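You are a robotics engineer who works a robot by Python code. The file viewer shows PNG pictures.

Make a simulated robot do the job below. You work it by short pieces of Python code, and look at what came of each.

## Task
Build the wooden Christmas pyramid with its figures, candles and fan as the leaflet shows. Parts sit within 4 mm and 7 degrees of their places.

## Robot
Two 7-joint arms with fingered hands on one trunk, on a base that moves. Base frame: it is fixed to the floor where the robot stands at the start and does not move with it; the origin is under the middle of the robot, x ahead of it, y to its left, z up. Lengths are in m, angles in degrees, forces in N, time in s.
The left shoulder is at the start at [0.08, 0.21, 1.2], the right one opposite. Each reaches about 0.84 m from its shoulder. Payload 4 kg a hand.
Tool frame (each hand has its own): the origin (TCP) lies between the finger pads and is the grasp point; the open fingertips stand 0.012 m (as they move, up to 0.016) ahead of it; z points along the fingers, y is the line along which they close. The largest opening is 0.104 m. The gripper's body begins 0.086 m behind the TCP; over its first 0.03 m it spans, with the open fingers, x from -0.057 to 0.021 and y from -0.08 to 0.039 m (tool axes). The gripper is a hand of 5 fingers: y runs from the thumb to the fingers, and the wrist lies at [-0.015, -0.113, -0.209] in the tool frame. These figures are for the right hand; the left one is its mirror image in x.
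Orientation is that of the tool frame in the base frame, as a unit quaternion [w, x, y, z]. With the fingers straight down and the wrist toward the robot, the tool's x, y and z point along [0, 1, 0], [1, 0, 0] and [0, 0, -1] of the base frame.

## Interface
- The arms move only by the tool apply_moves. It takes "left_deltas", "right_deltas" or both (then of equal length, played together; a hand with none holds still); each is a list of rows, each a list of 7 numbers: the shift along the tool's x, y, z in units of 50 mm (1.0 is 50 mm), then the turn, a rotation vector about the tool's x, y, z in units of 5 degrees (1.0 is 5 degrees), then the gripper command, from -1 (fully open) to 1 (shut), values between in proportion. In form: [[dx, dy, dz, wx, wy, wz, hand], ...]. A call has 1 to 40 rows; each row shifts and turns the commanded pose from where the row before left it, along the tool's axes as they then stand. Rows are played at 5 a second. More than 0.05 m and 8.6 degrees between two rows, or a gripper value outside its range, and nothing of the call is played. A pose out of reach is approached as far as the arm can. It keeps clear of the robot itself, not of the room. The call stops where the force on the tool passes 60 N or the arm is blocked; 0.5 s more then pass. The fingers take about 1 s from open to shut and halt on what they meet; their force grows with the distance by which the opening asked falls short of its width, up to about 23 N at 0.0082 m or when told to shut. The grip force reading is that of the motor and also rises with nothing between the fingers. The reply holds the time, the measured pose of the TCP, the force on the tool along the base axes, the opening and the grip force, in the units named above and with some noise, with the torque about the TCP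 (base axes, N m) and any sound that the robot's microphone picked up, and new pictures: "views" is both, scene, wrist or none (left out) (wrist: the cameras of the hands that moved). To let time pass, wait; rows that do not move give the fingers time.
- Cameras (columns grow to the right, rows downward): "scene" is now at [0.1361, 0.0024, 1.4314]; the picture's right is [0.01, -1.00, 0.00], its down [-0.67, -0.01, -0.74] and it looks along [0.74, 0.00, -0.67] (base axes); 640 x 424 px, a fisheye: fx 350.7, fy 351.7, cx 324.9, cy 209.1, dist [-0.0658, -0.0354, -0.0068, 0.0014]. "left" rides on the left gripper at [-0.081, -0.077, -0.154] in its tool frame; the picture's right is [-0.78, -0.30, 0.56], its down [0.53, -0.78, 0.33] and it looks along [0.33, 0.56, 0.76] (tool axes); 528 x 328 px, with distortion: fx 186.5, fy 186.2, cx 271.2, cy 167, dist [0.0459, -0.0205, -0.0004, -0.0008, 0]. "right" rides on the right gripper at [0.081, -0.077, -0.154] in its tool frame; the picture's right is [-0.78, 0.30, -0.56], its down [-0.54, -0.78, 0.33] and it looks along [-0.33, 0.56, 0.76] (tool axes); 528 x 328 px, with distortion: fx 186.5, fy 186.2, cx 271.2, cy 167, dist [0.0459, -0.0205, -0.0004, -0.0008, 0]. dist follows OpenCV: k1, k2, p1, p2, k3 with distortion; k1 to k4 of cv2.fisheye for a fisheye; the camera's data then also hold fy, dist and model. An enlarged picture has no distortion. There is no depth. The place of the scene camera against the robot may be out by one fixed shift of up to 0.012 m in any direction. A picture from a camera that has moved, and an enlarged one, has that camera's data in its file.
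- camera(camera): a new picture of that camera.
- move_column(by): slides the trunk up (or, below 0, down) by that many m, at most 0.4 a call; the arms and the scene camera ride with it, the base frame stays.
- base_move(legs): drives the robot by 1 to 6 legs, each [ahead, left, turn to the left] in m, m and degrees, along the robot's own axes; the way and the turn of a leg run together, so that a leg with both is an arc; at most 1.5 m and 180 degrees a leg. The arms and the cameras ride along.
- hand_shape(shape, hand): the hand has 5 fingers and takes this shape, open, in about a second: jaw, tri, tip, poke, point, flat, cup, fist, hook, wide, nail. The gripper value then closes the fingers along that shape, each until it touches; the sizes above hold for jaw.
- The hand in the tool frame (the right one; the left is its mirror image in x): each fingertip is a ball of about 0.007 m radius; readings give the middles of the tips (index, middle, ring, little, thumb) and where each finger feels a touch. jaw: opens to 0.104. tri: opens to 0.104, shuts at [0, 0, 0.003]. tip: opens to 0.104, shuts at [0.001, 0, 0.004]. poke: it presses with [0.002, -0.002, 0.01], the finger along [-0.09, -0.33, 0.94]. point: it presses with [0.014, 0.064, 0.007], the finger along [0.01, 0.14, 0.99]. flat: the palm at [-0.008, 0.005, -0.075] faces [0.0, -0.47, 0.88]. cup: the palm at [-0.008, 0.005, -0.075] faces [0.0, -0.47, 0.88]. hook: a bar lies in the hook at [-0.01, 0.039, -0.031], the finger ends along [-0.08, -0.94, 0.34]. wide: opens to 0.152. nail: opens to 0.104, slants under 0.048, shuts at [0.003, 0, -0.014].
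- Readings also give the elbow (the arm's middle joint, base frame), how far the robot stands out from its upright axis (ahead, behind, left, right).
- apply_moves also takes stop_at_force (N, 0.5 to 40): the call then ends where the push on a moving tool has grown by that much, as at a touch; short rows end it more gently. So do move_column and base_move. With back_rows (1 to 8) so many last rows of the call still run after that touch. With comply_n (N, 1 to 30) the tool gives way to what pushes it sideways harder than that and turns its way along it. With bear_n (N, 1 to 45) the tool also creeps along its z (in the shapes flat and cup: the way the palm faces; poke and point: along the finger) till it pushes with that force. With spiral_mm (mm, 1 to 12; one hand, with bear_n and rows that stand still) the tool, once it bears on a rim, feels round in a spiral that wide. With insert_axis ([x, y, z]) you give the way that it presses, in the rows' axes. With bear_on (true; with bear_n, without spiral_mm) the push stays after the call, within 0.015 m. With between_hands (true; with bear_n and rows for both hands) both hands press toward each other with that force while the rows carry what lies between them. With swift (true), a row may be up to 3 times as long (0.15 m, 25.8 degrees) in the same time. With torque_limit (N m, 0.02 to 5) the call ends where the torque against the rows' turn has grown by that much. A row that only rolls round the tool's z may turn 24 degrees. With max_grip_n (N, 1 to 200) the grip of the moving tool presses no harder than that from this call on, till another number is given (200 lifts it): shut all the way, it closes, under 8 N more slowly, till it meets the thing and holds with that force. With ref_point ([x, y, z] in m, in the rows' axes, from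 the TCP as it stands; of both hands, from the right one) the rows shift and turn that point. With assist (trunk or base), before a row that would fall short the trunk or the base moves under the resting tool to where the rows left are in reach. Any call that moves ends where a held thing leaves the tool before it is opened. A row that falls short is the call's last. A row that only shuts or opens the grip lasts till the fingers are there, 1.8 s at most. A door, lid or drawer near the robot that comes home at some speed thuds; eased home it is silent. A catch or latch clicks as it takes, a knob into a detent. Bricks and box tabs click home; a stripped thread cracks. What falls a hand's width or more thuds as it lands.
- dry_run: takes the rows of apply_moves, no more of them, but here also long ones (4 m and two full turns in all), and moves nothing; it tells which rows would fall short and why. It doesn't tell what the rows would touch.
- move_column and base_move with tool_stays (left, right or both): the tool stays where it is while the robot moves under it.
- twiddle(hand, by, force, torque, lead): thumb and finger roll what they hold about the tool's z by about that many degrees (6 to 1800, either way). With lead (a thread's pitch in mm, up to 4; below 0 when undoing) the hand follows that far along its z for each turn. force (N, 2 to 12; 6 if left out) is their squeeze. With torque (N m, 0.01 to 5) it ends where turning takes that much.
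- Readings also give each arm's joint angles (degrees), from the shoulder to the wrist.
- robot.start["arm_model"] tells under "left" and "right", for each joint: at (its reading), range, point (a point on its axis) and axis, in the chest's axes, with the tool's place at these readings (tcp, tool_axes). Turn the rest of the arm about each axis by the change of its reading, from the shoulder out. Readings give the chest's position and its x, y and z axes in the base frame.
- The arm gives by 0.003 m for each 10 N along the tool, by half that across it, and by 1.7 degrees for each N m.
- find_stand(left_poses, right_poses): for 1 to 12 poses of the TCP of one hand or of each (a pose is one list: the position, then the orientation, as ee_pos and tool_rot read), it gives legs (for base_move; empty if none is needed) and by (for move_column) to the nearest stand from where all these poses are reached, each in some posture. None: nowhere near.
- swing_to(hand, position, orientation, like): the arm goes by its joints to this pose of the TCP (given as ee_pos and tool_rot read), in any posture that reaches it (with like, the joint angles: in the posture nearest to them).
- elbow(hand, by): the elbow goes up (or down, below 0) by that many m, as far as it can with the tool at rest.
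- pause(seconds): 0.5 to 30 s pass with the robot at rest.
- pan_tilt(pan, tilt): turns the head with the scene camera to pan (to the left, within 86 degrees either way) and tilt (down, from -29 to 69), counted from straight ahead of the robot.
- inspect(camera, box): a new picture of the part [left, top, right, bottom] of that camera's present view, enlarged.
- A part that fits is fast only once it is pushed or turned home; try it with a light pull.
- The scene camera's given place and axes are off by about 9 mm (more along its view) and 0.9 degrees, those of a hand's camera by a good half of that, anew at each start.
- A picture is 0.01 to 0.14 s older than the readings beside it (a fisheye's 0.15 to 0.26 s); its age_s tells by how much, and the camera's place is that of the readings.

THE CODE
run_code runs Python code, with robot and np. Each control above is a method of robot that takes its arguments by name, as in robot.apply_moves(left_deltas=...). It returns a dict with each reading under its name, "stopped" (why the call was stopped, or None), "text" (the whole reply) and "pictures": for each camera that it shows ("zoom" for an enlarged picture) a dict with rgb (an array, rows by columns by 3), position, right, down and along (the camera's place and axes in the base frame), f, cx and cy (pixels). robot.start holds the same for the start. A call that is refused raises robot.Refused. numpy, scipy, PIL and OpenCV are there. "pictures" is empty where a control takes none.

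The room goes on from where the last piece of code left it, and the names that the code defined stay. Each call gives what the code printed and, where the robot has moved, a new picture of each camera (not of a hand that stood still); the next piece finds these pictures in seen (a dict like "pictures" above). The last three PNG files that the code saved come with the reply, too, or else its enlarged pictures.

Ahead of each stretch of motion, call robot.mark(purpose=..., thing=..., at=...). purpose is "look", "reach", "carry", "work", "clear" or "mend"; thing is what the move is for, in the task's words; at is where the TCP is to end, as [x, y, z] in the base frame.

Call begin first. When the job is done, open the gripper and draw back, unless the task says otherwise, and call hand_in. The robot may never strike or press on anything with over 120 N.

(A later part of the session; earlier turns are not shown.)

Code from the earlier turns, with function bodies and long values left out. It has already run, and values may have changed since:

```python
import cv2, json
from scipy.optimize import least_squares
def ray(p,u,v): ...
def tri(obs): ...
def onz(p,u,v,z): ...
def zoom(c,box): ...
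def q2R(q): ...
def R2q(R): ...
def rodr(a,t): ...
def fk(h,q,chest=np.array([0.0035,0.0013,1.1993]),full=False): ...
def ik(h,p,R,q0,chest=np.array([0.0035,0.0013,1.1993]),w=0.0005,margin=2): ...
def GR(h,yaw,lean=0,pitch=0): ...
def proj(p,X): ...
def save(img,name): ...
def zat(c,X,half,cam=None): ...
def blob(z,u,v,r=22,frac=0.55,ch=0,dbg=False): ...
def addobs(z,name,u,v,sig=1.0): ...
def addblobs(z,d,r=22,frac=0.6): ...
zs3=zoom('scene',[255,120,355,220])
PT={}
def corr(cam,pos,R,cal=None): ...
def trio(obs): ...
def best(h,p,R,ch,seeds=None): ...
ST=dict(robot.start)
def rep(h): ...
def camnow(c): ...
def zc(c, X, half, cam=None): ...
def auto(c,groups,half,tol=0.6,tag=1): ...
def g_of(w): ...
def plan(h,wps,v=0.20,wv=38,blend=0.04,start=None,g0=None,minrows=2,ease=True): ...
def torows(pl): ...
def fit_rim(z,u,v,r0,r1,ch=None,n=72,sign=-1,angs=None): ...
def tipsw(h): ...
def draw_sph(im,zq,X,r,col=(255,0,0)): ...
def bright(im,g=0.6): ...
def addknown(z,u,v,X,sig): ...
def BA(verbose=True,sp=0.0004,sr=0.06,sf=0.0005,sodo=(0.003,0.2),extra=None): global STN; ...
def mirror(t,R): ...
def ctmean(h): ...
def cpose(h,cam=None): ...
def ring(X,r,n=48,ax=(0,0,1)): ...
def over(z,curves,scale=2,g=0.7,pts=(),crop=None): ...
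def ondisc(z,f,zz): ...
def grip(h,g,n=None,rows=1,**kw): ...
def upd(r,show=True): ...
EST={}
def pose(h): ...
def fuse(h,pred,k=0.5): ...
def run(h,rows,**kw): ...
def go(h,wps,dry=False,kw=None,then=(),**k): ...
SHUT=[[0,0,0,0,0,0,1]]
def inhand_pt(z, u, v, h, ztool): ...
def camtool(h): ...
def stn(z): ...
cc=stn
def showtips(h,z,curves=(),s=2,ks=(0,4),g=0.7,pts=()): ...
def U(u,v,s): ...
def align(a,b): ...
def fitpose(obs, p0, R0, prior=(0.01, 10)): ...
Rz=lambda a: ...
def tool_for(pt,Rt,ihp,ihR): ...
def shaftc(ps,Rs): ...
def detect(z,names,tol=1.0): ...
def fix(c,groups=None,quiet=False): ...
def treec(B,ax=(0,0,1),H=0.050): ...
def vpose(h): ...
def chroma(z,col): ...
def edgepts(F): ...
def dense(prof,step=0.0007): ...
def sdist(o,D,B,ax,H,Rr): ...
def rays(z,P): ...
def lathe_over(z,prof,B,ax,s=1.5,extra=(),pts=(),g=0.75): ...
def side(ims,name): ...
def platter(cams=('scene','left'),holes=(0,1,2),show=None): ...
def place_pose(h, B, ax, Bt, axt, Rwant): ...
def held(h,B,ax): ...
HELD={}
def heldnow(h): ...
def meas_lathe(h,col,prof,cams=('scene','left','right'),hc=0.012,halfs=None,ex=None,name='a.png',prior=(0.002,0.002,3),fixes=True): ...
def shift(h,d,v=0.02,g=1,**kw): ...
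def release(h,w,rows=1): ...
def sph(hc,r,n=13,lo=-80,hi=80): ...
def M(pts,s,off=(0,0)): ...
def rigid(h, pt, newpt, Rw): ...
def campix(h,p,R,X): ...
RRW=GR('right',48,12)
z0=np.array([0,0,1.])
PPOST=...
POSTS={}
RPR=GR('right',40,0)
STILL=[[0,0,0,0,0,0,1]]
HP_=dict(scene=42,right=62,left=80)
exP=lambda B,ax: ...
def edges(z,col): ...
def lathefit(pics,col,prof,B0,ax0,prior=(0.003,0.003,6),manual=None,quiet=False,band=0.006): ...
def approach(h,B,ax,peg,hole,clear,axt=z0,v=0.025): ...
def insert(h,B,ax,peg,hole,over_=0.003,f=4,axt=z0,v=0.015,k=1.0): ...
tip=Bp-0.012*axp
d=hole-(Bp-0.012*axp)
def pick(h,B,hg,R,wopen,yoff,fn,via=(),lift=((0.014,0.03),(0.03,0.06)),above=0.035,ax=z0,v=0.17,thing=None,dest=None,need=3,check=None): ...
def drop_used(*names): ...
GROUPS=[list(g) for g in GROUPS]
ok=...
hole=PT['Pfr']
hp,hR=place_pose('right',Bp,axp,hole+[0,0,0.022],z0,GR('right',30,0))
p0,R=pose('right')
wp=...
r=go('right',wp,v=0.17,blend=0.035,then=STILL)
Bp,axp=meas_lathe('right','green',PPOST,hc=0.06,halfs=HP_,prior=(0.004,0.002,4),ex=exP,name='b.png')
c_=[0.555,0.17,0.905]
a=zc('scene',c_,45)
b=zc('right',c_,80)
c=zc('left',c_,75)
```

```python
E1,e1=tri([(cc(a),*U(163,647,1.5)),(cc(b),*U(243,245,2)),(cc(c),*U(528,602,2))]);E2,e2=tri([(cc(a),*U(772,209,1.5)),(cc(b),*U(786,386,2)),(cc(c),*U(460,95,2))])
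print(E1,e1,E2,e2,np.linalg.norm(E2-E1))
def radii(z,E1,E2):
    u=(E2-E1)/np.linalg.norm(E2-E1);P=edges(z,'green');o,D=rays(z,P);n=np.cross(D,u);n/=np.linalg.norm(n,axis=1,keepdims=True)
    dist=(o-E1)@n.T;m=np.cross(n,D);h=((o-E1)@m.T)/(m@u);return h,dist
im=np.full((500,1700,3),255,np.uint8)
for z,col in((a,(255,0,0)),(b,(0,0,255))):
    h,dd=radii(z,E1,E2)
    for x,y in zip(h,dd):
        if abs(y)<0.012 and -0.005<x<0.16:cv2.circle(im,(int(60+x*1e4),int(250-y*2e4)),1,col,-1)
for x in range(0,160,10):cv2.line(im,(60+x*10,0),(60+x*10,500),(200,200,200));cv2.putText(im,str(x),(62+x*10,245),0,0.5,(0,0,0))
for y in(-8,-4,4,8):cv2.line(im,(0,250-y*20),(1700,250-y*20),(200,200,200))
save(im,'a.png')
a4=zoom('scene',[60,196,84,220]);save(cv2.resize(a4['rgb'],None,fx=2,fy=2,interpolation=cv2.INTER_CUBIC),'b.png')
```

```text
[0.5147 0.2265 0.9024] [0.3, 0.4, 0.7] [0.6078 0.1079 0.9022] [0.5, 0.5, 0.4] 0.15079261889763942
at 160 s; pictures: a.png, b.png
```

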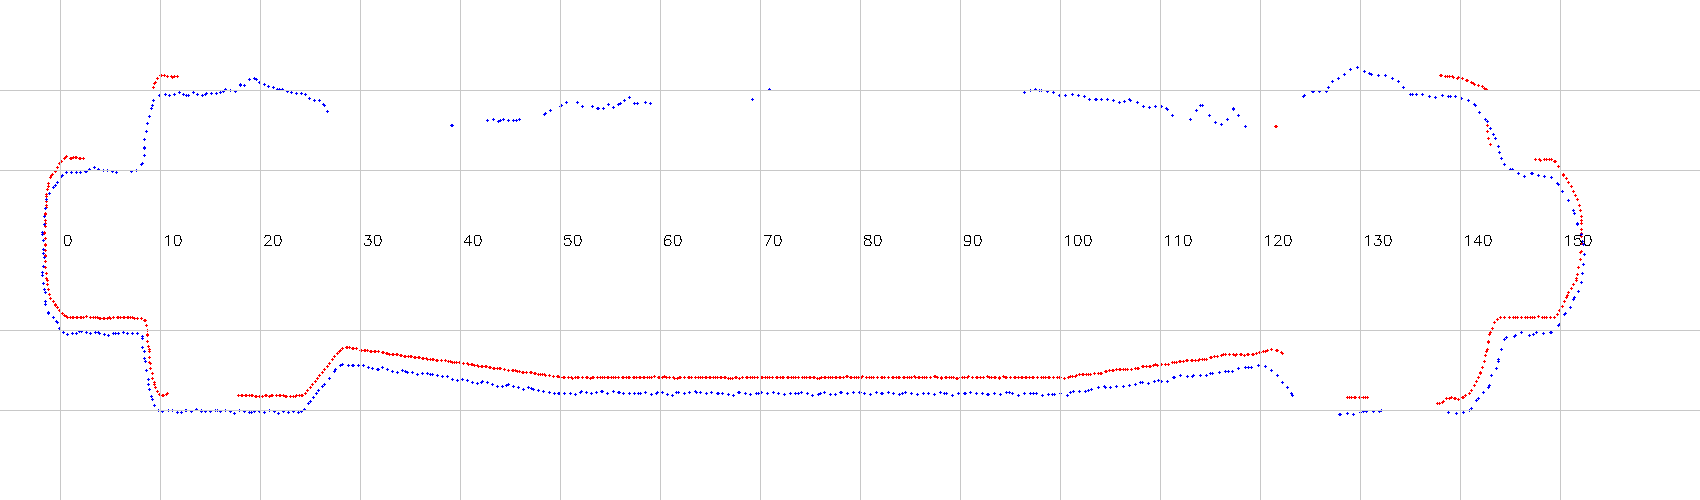

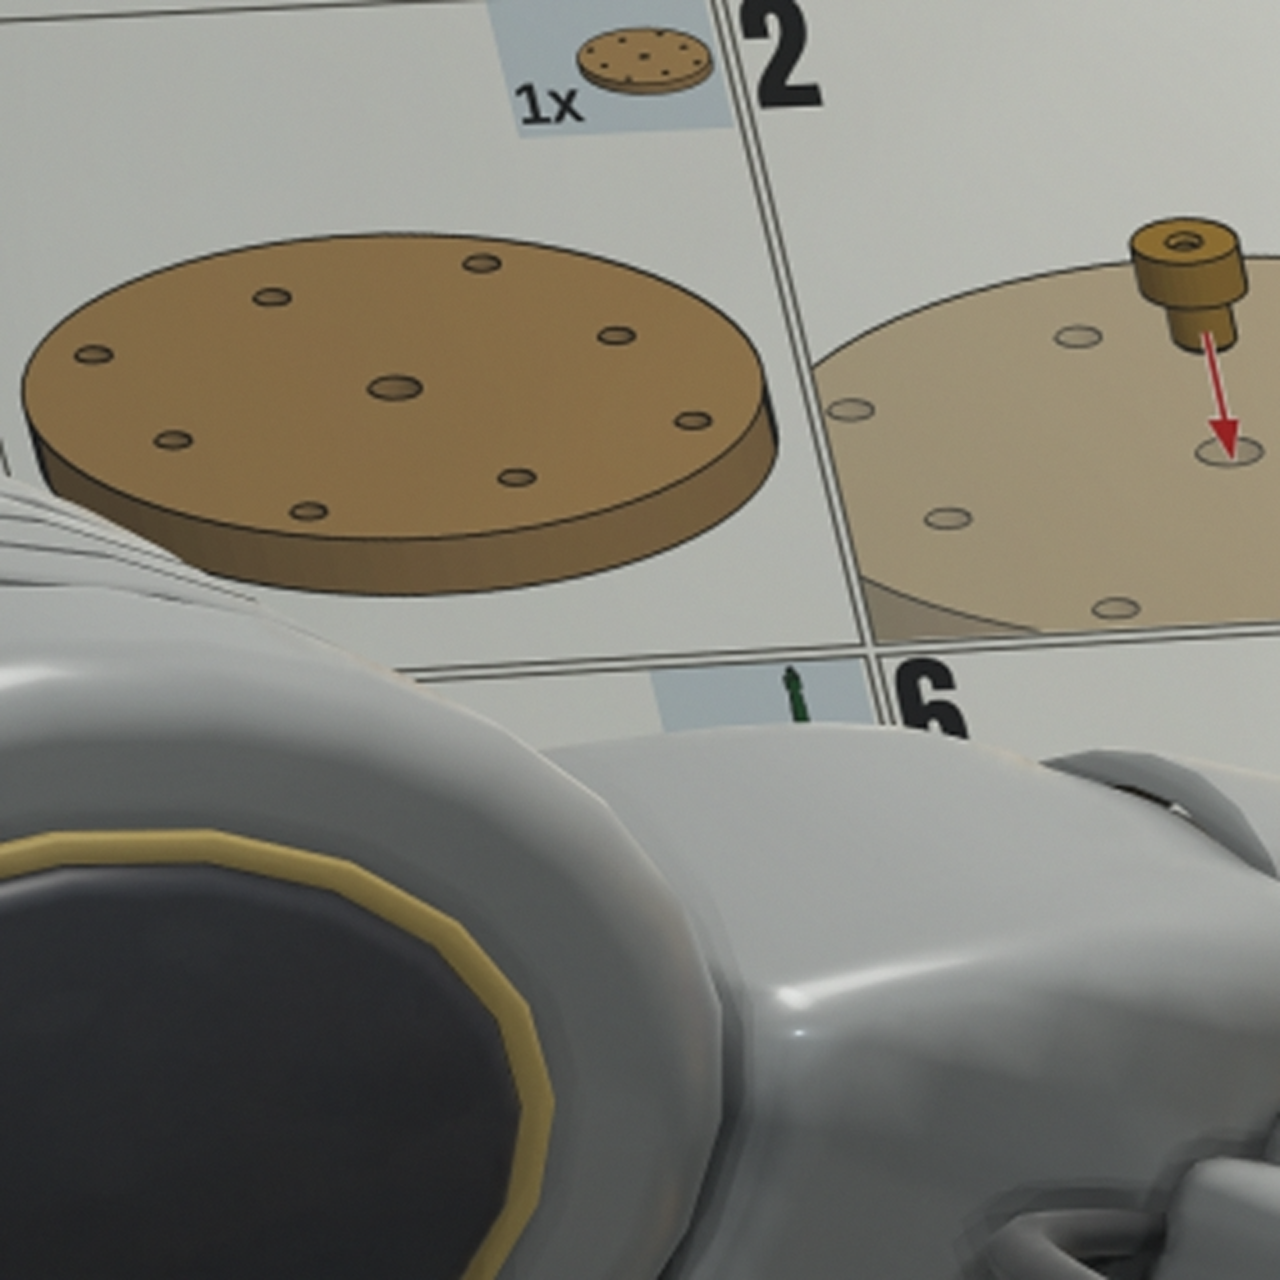

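```python
def sdf2(h,rho,prof):
    Pp=np.array([(prof[0][0],-1.0)]+list(prof)+[(prof[-1][0],-1.0)]);A=Pp[:-1];Bq=Pp[1:];q=np.stack([h,rho],-1)[...,None,:];e=Bq-A;L=(e*e).sum(-1)+1e-18
    t=np.clip(((q-A)*e).sum(-1)/L,0,1);dd=np.linalg.norm(q-A-t[...,None]*e,axis=-1).min(-1)
    hs=np.array([p[0] for p in prof])+np.arange(len(prof))*1e-9;ins=(h>hs[0])&(h<hs[-1])&(rho<np.interp(h,hs,[p[1] for p in prof]))
    return np.where(ins,-dd,dd)
def raysd(o,D,B,u,prof,span=0.012,n=97):
    w=o-B;b_=D@u;t0=(b_*(w@u)-D@w)/(1-b_**2);t=t0[:,None]+np.linspace(-span,span,n)[None,:]
    Q=w+D[:,None,:]*t[...,None];h=Q@u;rho=np.linalg.norm(Q-h[...,None]*u,axis=-1);return sdf2(h,rho,prof).min(1)
def endprof(L,ch,cap): return [(-L,0.004-ch),(-L+ch,0.004),(0,0.004),(0,0.008),(cap,0.008),(cap+0.004,0.0056),(0.040,0.007),(0.09,0.007)]
def fitend(zs,B,u):
    data=[]
    for z in zs:
        P=edges(z,'green');o,D=rays(z,P);s=raysd(o,D,B,u,endprof(0.011,0.0015,0.014));w=o-B;b_=D@u;t0=(b_*(w@u)-D@w)/(1-b_**2);h=(w+D*t0[:,None])@u
        k=(np.abs(s)<0.002)&(h<0.024);j=np.nonzero(k)[0];j=j[::max(1,len(j)//130)];data.append((o,D[j]))
    def res(x):
        r=[raysd(o,D,B+x[3+3*i:6+3*i],u,endprof(*x[:3]))/0.0001 for i,(o,D) in enumerate(data)]
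        return np.concatenate(r+[x[3:]/0.002])
    s=least_squares(res,np.r_[0.011,0.0015,0.014,np.zeros(3*len(data))],x_scale=1e-3,loss='cauchy',diff_step=None,f_scale=1.5)
    return (s.x[:3]*1e3).round(2),round(float(np.median(np.abs(s.fun))),2)
u=(E2-E1)/np.linalg.norm(E2-E1)
for nm,B,uu in(('near',E1+0.0103*u,u),('far',E1+0.1403*u,-u)):
    zs=[zc('scene',B,18),zc('right',B,44)]
    print(nm,[fitend([z],B,uu) for z in zs],fitend(zs,B,uu))
for n in('T1','T2'):
    B=POSTS[n][0]+[0,0,0.1295];zs=[z for z in(zc('scene',B,18),zc('left',B,44)) if z is not None]
    try:print(n,'top',[fitend([z],B,-z0) for z in zs])
    except Exception as ex:print(n,ex)
for n in('T4',):
    B=POSTS[n][0]+[0,0,0.1295];z=dict(zs3);z['cam']='scene'
    for m in POSTS:print(m,'start',fitend([z],POSTS[m][0]+[0,0,0.1295],-z0))
```

```text
near [(array([11.07,  1.16, 14.07]), 0.26), (array([11.12,  1.26, 14.18]), 0.23)] (array([11.08,  1.18, 14.11]), 0.27)
far [(array([11.06,  1.92, 14.33]), 0.3), (array([11.6 ,  2.49, 14.41]), 0.34)] (array([11.16,  2.03, 14.39]), 0.31)
T1 top [(array([11. ,  1.5, 14. ]), 0.0)]
T2 top [(array([11. ,  1.5, 14. ]), 0.0)]
T1 start (array([11.28,  1.98, 13.97]), 0.33)
T2 start (array([11.45,  2.15, 14.19]), 0.3)
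T3 start (array([11.32,  2.03, 14.16]), 0.28)
T4 start (array([11.27,  1.96, 14.27]), 0.29)
at 160 s; pictures: 1372_zoom.png, 1374_zoom.png, 1377_zoom.png
```

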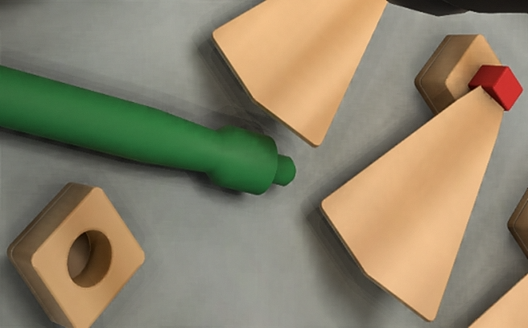

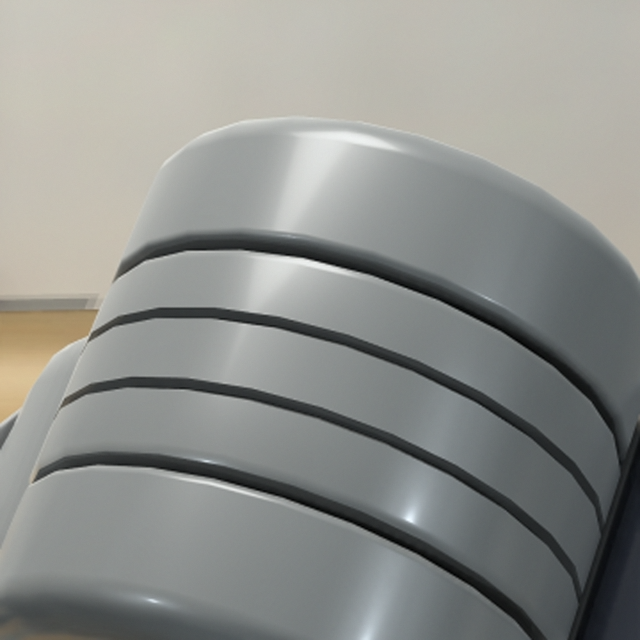

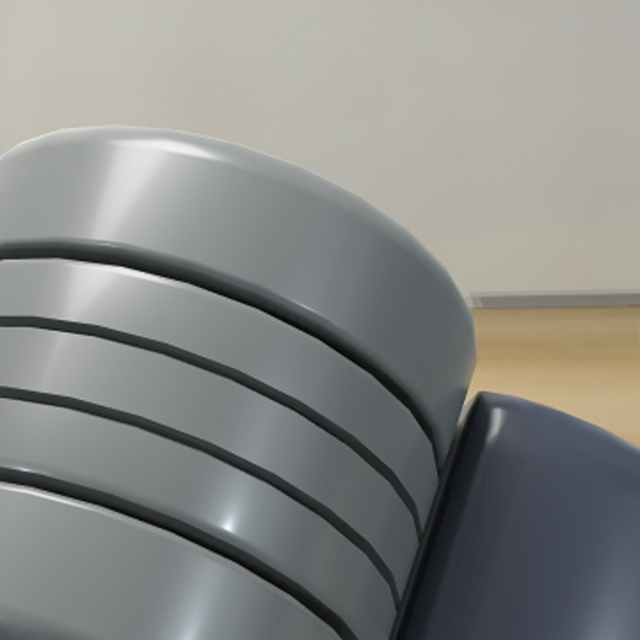

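```python
def T3(pa,pb,pc=None):
    o=[(cc(a),*U(*pa,1.5)),(cc(b),*U(*pb,2))]+([(cc(c),*U(*pc,2))] if pc else [])
    X,e=tri(o);return X,max(e)
n_=np.cross(z0,u);n_/=np.linalg.norm(n_);print(u,n_)
sn=lambda X:(np.array([(X-E1)@u,(X-E1)@n_,X[2]-E1[2]])*1e3).round(1)
for nm,pa,pb in [('blk bl',(573,424),(568,402)),('blk br',(696,423),(625,481)),('blk fr',(709,541),(553,565)),('blk fl',(581,545),(497,480)),('cleat fl',(358,260),(589,155)),('cleat fr',(393,259),(607,172)),('blade L',(531,196),(699,235)),('blade M',(628,188),(746,310)),('blade R',(726,145),(816,359))]:
    X,e=T3(pa,pb);print(nm,X,e,sn(X))
for uv in [(300,175),(400,190),(500,185)]:
    X=onz(cc(b),*U(*uv,2),0.9102);print('base edge',np.hypot(*(X-PT['B0'])[:2]).round(4),sn(X))
pl,Rl=vpose('left');print(ST['left_fingertips'],ST['left_gripper_width'])
f1=zc('scene',pl+[0,0,0.025],30);f2=zc('left',pl+[0,0,0.012],66);f3=zc('right',pl+[0,0,0.025],44)
save(showtips('left',f1,[],1.5,ks=(0,1,4),g=0.55),'a.png');save(showtips('left',f2,[],2,ks=(0,1,4),g=0.55),'b.png');save(showtips('left',f3,[],2,ks=(0,1,4),g=0.55),'c.png')
```

```text
[ 0.6174 -0.7867 -0.0018] [ 0.7867  0.6174 -0.    ]
blk bl [0.555  0.151  0.9092] 0.7 [ 84.3 -14.9   6.8]
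blk br [0.5567 0.1271 0.9084] 0.1 [104.1 -28.3   6. ]
blk fr [0.5335 0.1262 0.9081] 0.1 [ 90.5 -47.1   5.6]
blk fl [0.5325 0.1499 0.908 ] 0.1 [ 71.3 -33.3   5.6]
cleat fl [0.5933 0.1922 0.9032] 0.1 [75.5 40.6  0.7]
cleat fr [0.5962 0.1849 0.8997] 0.4 [83.1 38.5 -2.8]
blade L [0.6068 0.1571 0.9062] 0.0 [111.5  29.6   3.7]
blade M [0.6016 0.1384 0.9178] 0.0 [123.   14.   15.3]
blade R [0.6076 0.1189 0.9249] 0.2 [141.9   6.6  22.4]
base edge 0.0898 [ 4.1 15.6  7.8]
base edge 0.0876 [27.2 18.5  7.8]
base edge 0.0876 [50.9 26.   7.8]
[[-0.0088, 0.0247, 0.0038], [0.0093, 0.0255, 0.0036], [0.0261, -0.0071, -0.0557], [0.0359, -0.0092, -0.0619], [0.0003, -0.0262, 0.0025]] 0.0362
at 160 s; pictures: a.png, b.png, c.png
```

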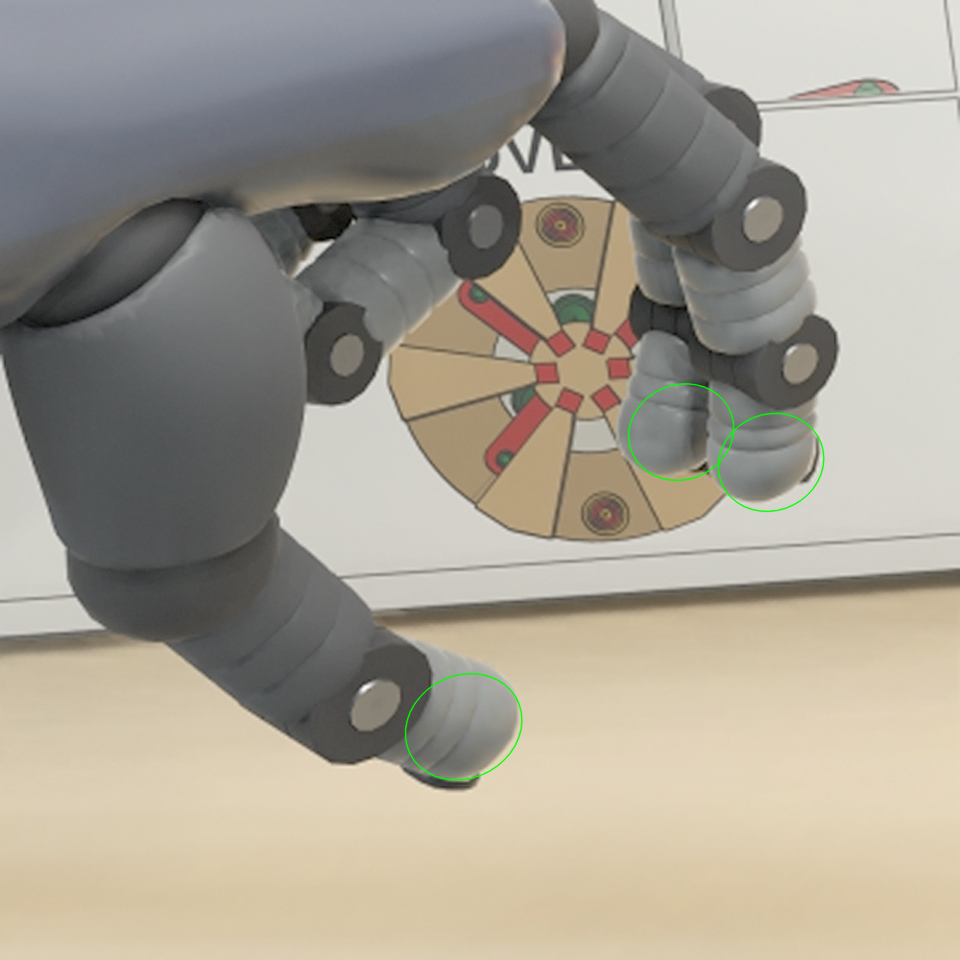

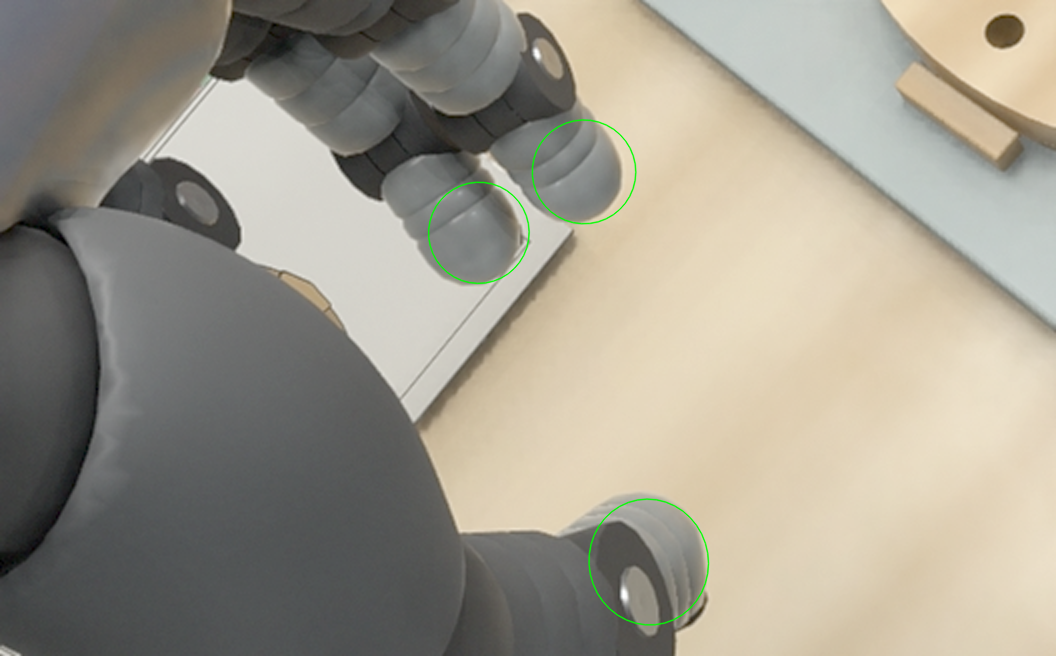

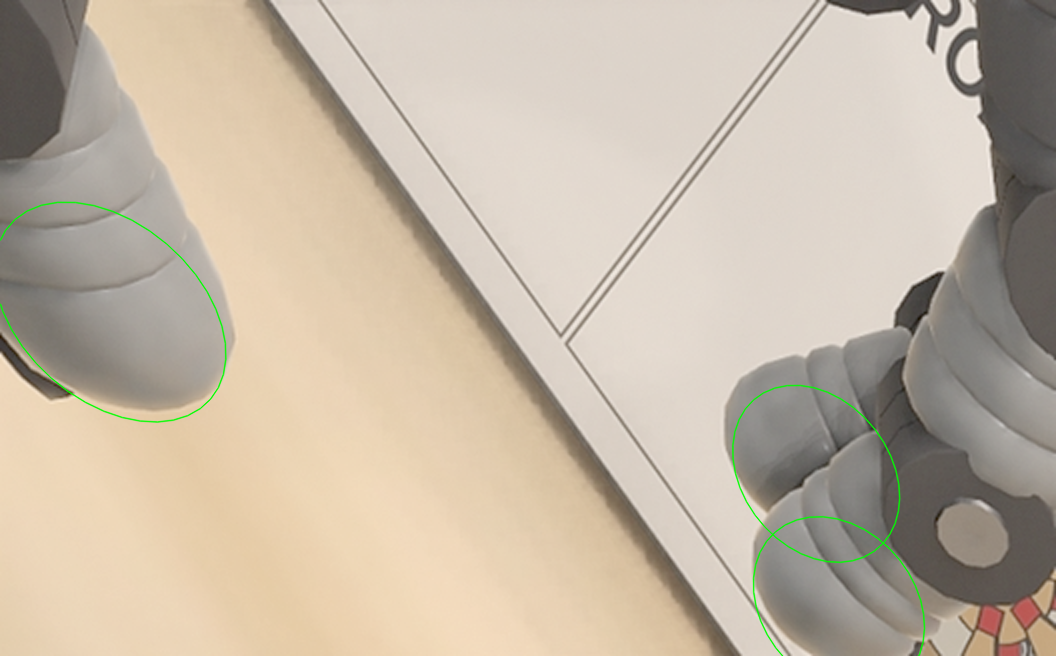

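```python
PPOST=[(-0.011,0.0028),(-0.0098,0.004),(0,0.004),(0,0.008),(0.014,0.008),(0.018,0.0056),(0.04,0.007),(0.09,0.007),(0.112,0.0056),(0.116,0.008),(0.130,0.008),(0.130,0.004),(0.139,0.004),(0.141,0.002)]
yawL=np.degrees(np.arctan2(n_[1],n_[0]));RLY=GR('left',yawL,0);print(yawL,RLY[:,0],u)
gL=E1+0.0655*u;gL[2]=0.9025+0.004
EST['left']=vpose('left')
wpa=[([0.49,0.32,1.04],GR('left',10,0),g_of(0.02)),(gL+[-0.015,0.0,0.08],RLY,g_of(0.018)),(gL+[0,0,0.022],RLY,g_of(0.018),0.08)]
for yaw in(20,30,45):
    RF=GR('left',yaw,90);pf=PT['Pfl']+[0,0,0.055]-0.003*RF[:,2]
    wpb=[(gL,RLY,1),(gL+[0,0,0.05],RLY,1),([0.515,0.22,1.02],GR('left',yawL,35),1),([0.51,0.33,1.02],RF,1),(pf+[0,0,0.02],RF,1),(pf,RF,1)]
    rows=torows(plan('left',wpa+wpb,v=0.25,wv=42,blend=0.02));print(len(rows))
    r=robot.dry_run(left_deltas=rows[:40]);print(r['text'][:600])
    q=ST['left_joint angles'];ch=np.array(ST['chest position'])
    for w in wpa+wpb:
        q,e,el=ik('left',np.array(w[0]),w[1],q,ch)
    print(q.round(0),e,el)
```

```text
38.125770891744736 [-0.6174  0.7867  0.    ] [ 0.6174 -0.7867 -0.0018]
27
left hand would fall short: row 7, 8 (row 7: the arm would meet the other arm; short by 0.019 m and 3.0 degrees; another posture of the arm reaches the last pose; with assist the robot looks for a place from which the rows are in reach)
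left fingertips at the last pose, as now bent (base frame): [[0.585, 0.33, 0.975], [0.585, 0.33, 0.957], [0.535, 0.374, 0.941], [0.53, 0.38, 0.93], [0.537, 0.313, 0.966]]
[  94.   54. -137.   98.   43.   30.   88.] 3.6995203832351485e-06 [0.1679 0.6431 1.0875]
26
left hand would fall short: row 7, 8, 22, 23, 24 (row 7: the arm would meet the other arm; short by 0.026 m and 4.0 degrees; another posture of the arm reaches the last pose; with assist the robot looks for a place from which the rows are in reach)
left fingertips at the last pose, as now bent (base frame): [[0.583, 0.333, 0.975], [0.583, 0.334, 0.957], [0.526, 0.369, 0.941], [0.521, 0.374, 0.93], [0.538, 0.309, 0.966]]
[ 105.   45. -131.  110.  -47.   -3.  170.] 0.046719080158800025 [0.1269 0.6025 1.0479]
26
left hand would fall short: row 7, 8, 22, 23, 24 (row 7: the arm would meet the other arm; short by 0.026 m and 4.0 degrees; another posture of the arm reaches the last pose; with assist the robot looks for a place from which the rows are in reach)
left fingertips at the last pose, as now bent (base frame): [[0.579, 0.339, 0.975], [0.579, 0.339, 0.957], [0.515, 0.358, 0.941], [0.509, 0.362, 0.93], [0.543, 0.304, 0.966]]
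[ 105.   40. -145.  118.  -57.  -38.  170.] 0.05075254219321494 [0.1345 0.5885 1.032 ]
at 160 s; pictures: scene
```

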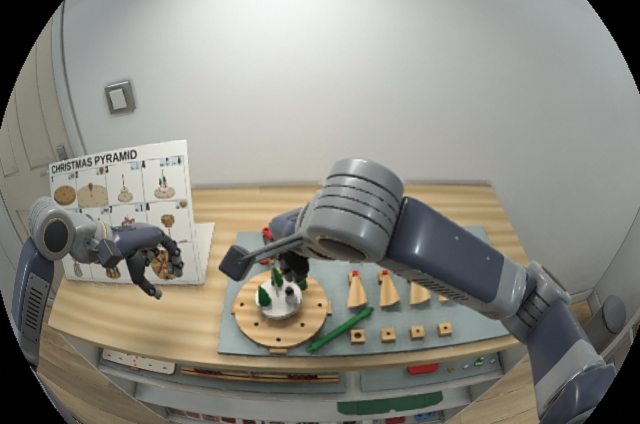

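```python
EST['right']=vpose('right');p0,R=pose('right')
RW=np.array([0.755,0.0,1.11])
robot.mark(purpose='mend',thing='post',at=[float(x) for x in RW])
r=go('right',[(p0+[0.005,-0.06,0.03],None,g_of(0.02)),(RW,RRW,g_of(0.032))],v=0.2,blend=0.04)
RF=GR('left',15,90);pf=PT['Pfl']+[0,0,0.055]-0.003*RF[:,2]
wpb=[(gL,RLY,1),(gL+[0,0,0.05],RLY,1),([0.515,0.22,1.02],GR('left',30,30),1),([0.525,0.345,1.02],RF,1),(pf+[0,0,0.02],RF,1),(pf,RF,1)]
r=go('left',wpa+wpb,dry=True,v=0.25,wv=42,blend=0.02)
assert 'every row' in r['text']
robot.mark(purpose='mend',thing='post',at=[float(x) for x in gL])
r=go('left',wpa,v=0.18,blend=0.04,then=[[0,0,0,0,0,0,g_of(0.018)]])
fix('left');fix('right');fix('scene');print(vpose('left')[0],ST['left_fingertips'])
b=zc('left',gL,60);c=zc('right',gL,44)
cur=[np.array([E1,E2])]
save(showtips('left',b,cur,2,ks=(0,1,4)),'a.png');save(showtips('left',c,cur,2,ks=(0,1,4)),'b.png')
```

```text
right est [0.7544 0.0006 1.1092] meas-pred mm [-0.9  0.9 -1.1] deg [0.  0.3 0.3] F [0.9, 0.6, -0.8] T [0.0, 0.03, 0.01] w 0.0319 gf 0.1 q [ 26  79 -41  48  77 -91 -30] t 162.4
26 rows: every row is in reach
left est [0.5553 0.1754 0.9294] meas-pred mm [0.2 0.6 1.3] deg [ 0.3  0.1 -0.2] F [0.2, -0.7, 1.4] T [0.02, 0.01, 0.05] w 0.0192 gf 0.0 q [  -2   86 -107   91   58  -99  135] t 166.0
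left fix n 12 before px 3.1 after 0.12 max 0.4
right fix n 13 before px 1.9 after 0.19 max 0.8
scene fix n 13 before px 0.4 after 0.15 max 0.5
[0.5546 0.1761 0.9296] [[-0.0089, 0.0159, 0.0041], [0.0087, 0.016, 0.0042], [0.0261, -0.0071, -0.0557], [0.0367, -0.008, -0.0616], [-0.0003, -0.0171, 0.0026]]
at 166 s; pictures: scene, right, left, a.png, b.png
```

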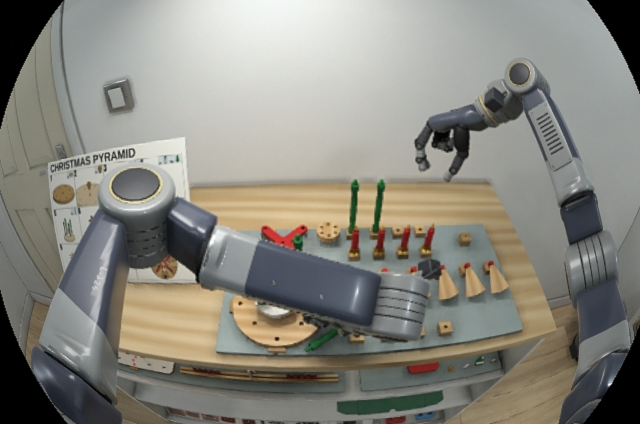

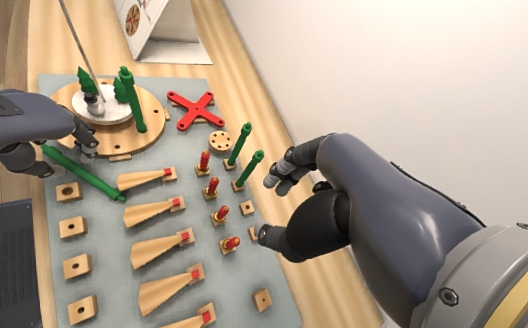

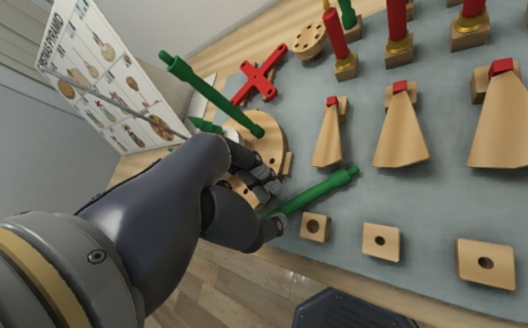

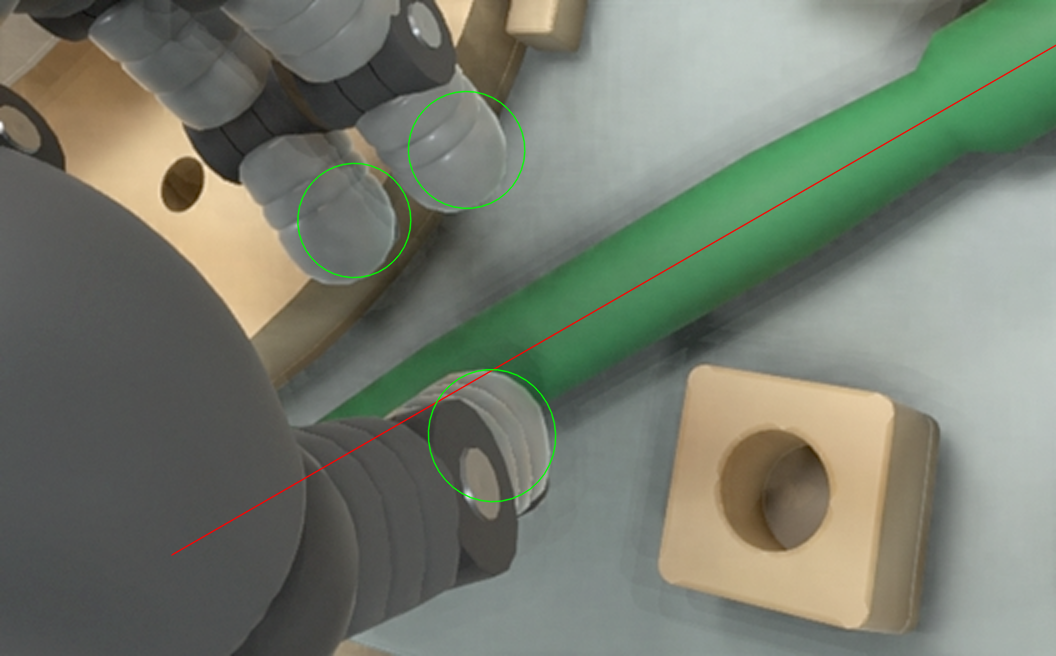

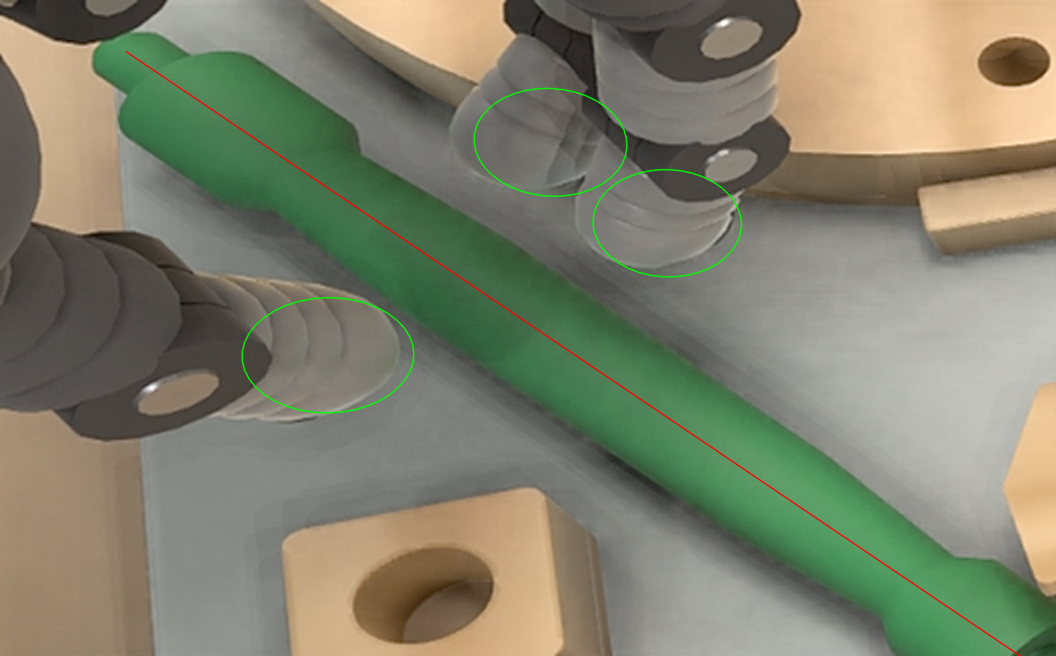

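```python
p0,R=pose('left');pv=vpose('left')[0];d=gL-pv+0.001*u
r=go('left',[(p0+[d[0],d[1],-0.008],None,None,0.02),(p0+[d[0],d[1],d[2]-0.005],None,None,0.018)],blend=0,kw=dict(stop_at_force=3))
fix('left');fix('right');print(vpose('left')[0],sn(vpose('left')[0]),ST['left_fingertips'])
b=zc('left',gL,60);c=zc('right',gL,44)
save(showtips('left',b,cur,2,ks=(0,1,4)),'a.png');save(showtips('left',c,cur,2,ks=(0,1,4)),'b.png')
```

```text
STOPPED: stopped in row 8 (left hand): the force on the tool changed by as much as was asked; the commanded pose now lies on the row's line, as far along as the tool got
left est [0.5574 0.1734 0.9105] meas-pred mm [ 0.9 -0.2  9.1] deg [ 0.1 -0.  -0.1] F [0.1, -0.6, 1.9] T [0.0, -0.01, -0.03] w 0.0188 gf 0.2 q [  -3   83 -109   89   56  -98  135] t 168.1
  touch [None, [0.0103, 0.0298, 0.0023], None, None, None] tips [[-0.0089, 0.0159, 0.0041], [0.0095, 0.0144, 0.0034], [-0.0003, -0.0171, 0.0026]]
left fix n 10 before px 0.8 after 0.17 max 0.4
right fix n 13 before px 2.0 after 0.19 max 0.8
[0.557  0.1738 0.9103] [67.5  0.7  7.8] [[-0.0089, 0.0159, 0.0041], [0.0095, 0.0144, 0.0034], [0.0261, -0.0071, -0.0557], [0.0367, -0.008, -0.0616], [-0.0003, -0.0171, 0.0026]]
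at 168 s; pictures: scene, left, a.png, b.png
```

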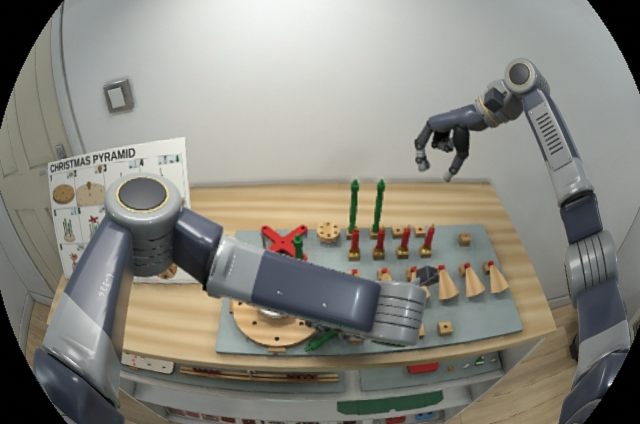

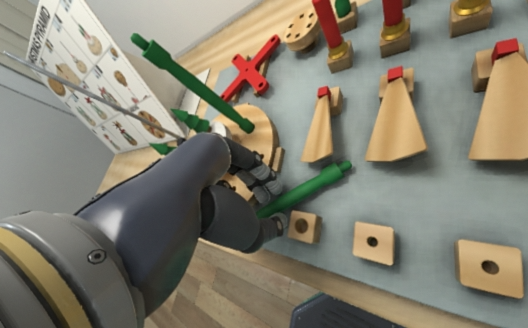

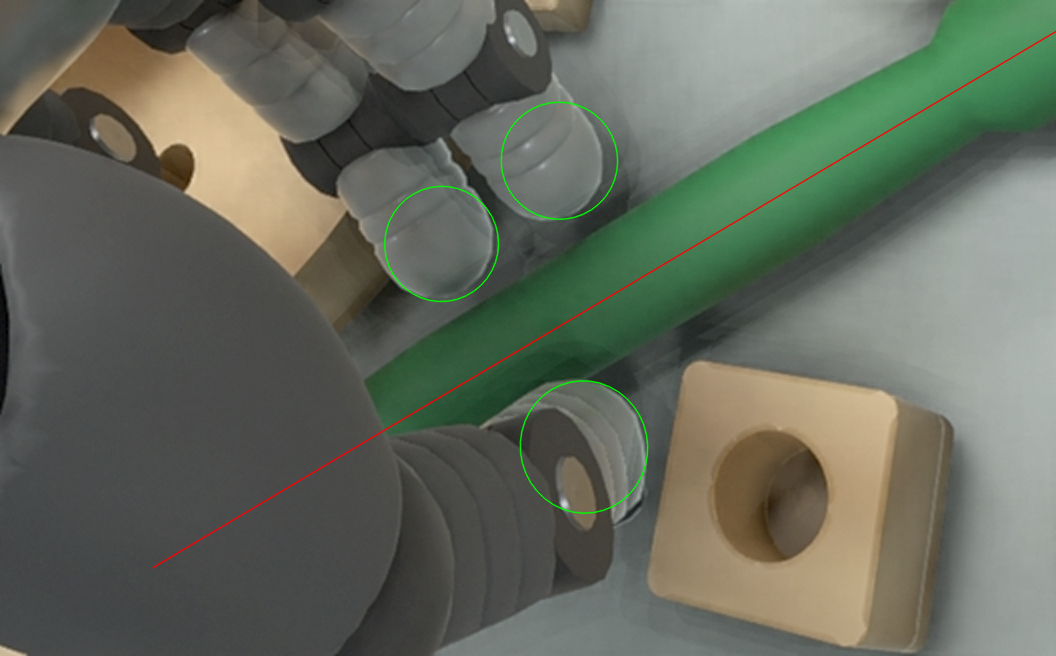

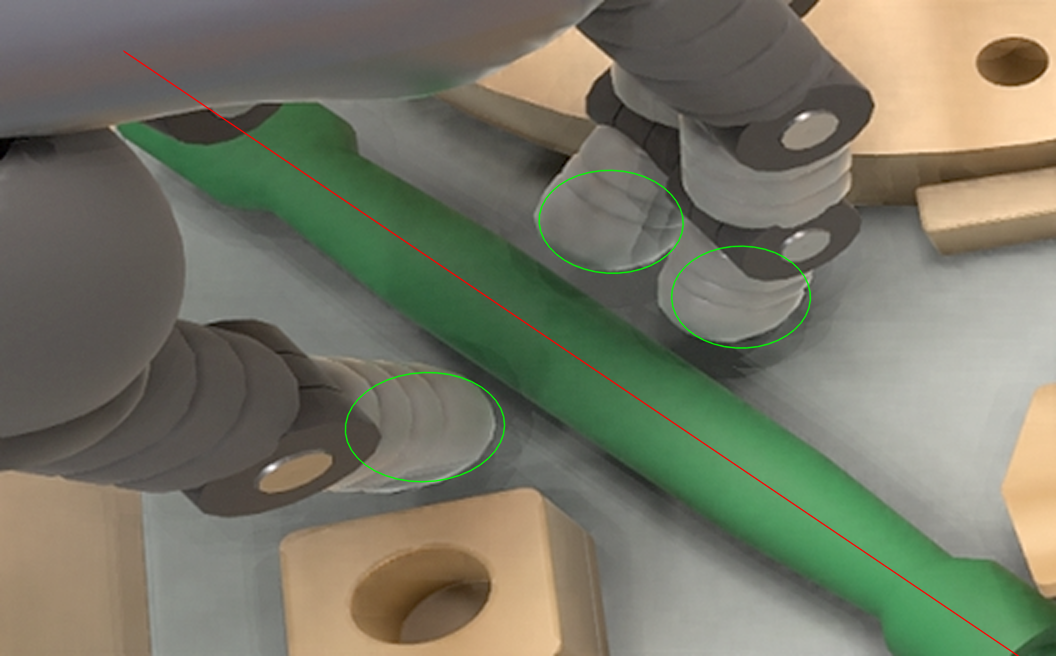

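```python
p0,R=pose('left')
r=go('left',[(p0-0.0022*n_-0.0005*u,None,g_of(0.013),0.01),(p0-0.0025*n_-0.0005*u+[0,0,-0.008],None,g_of(0.013),0.008)],blend=0,kw=dict(stop_at_force=5))
fix('left');fix('right');print(sn(vpose('left')[0]),ST['left_fingertips'])
b=zc('left',gL,60);c=zc('right',gL,44)
save(showtips('left',b,cur,2,ks=(0,1,4)),'a.png');save(showtips('left',c,cur,2,ks=(0,1,4)),'b.png')
```

```text
STOPPED: stopped in row 6 (left hand): the force on the tool changed by as much as was asked; the commanded pose now lies on the row's line, as far along as the tool got
left est [0.5538 0.1726 0.9108] meas-pred mm [-1.3  0.4  8.3] deg [-0.1  0.1 -0. ] F [0.2, 0.5, 1.5] T [0.01, -0.01, 0.01] w 0.0119 gf 4.6 q [  -3   83 -108   90   56  -98  135] t 169.7
  touch [[-0.0083, 0.007, 0.0061], [0.0089, 0.0066, 0.0057], None, None, [0.0, -0.0061, 0.0048]] tips [[-0.0093, 0.0112, 0.0028], [0.0084, 0.011, 0.0028], [0.0001, -0.0118, 0.002]]
left fix n 10 before px 2.6 after 0.17 max 0.4
right fix n 13 before px 2.0 after 0.18 max 0.8
[66.1 -2.1  8.4] [[-0.0093, 0.0112, 0.0028], [0.0084, 0.011, 0.0028], [0.0238, -0.005, -0.0633], [0.0368, -0.0058, -0.0688], [0.0001, -0.0118, 0.002]]
at 170 s; pictures: scene, left, a.png, b.png
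```

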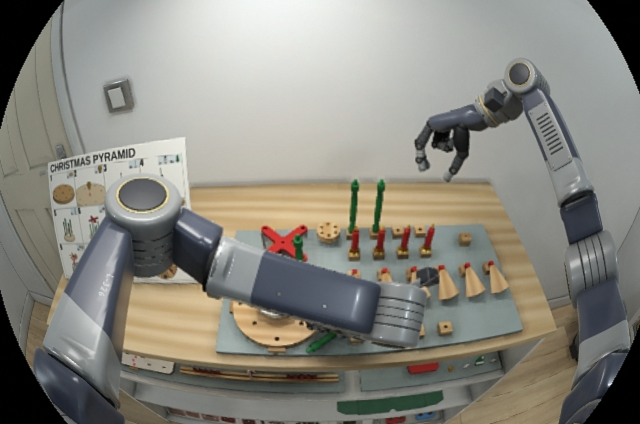

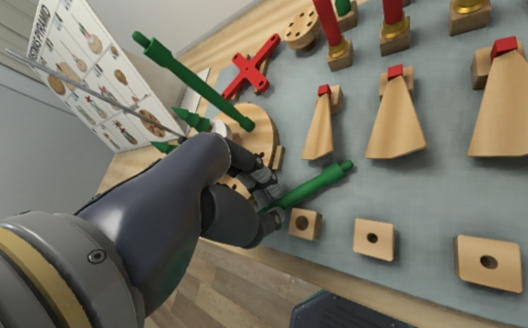

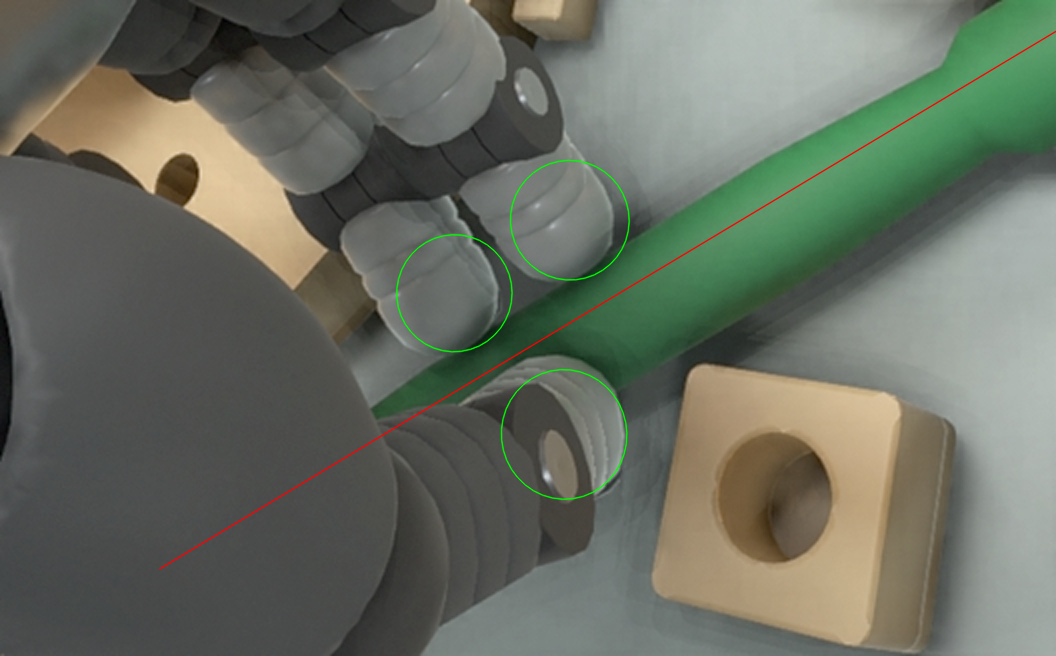

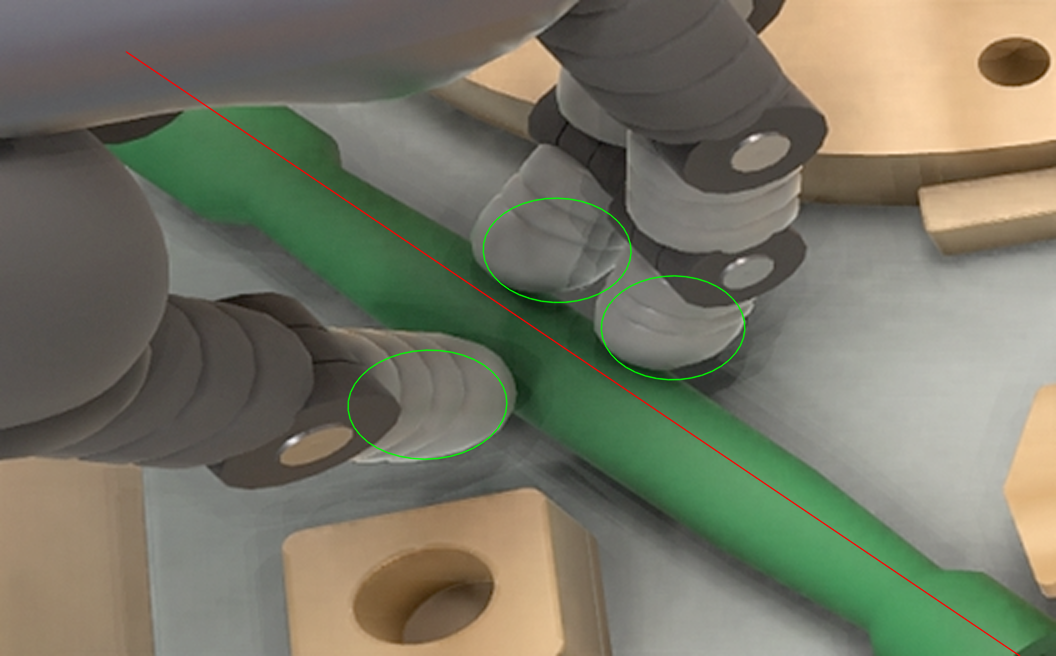

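```python
p0,R=pose('left')
r=go('left',[(p0-0.001*n_+[0,0,0.0],None,g_of(0.0175),0.003),(p0-0.0015*n_+[0,0,-0.009],None,g_of(0.0175),0.008)],blend=0,kw=dict(stop_at_force=7))
fix('left');fix('right');print(sn(vpose('left')[0]),ST['left_fingertips'])
b=zc('left',gL,60);c=zc('right',gL,44)
save(showtips('left',b,cur,2,ks=(0,1,4)),'a.png');save(showtips('left',c,cur,2,ks=(0,1,4)),'b.png')
```

```text
STOPPED: stopped in row 9 (left hand): the force on the tool changed by as much as was asked; the commanded pose now lies on the row's line, as far along as the tool got
left est [0.5504 0.1699 0.9036] meas-pred mm [-2.2 -1.8  1.8] deg [-0.1  0.1 -0. ] F [-1.9, -2.5, 2.4] T [0.01, 0.04, -0.05] w 0.0159 gf 0.0 q [  -4   82 -109   89   55  -98  136] t 172.8
  touch [None, [0.0097, 0.0372, -0.0041], None, None, [-0.0031, -0.0179, 0.0123]] tips [[-0.0094, 0.0146, 0.0033], [0.0093, 0.0152, 0.0047], [0.0004, -0.0152, 0.003]]
left fix n 10 before px 3.4 after 0.1 max 0.4
right fix n 13 before px 1.6 after 0.36 max 2.5
[66.5 -6.2  1.6] [[-0.0094, 0.0146, 0.0033], [0.0093, 0.0152, 0.0047], [0.0255, -0.0071, -0.0585], [0.0358, -0.0081, -0.0642], [0.0004, -0.0152, 0.003]]
at 173 s; pictures: scene, left, a.png, b.png
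```

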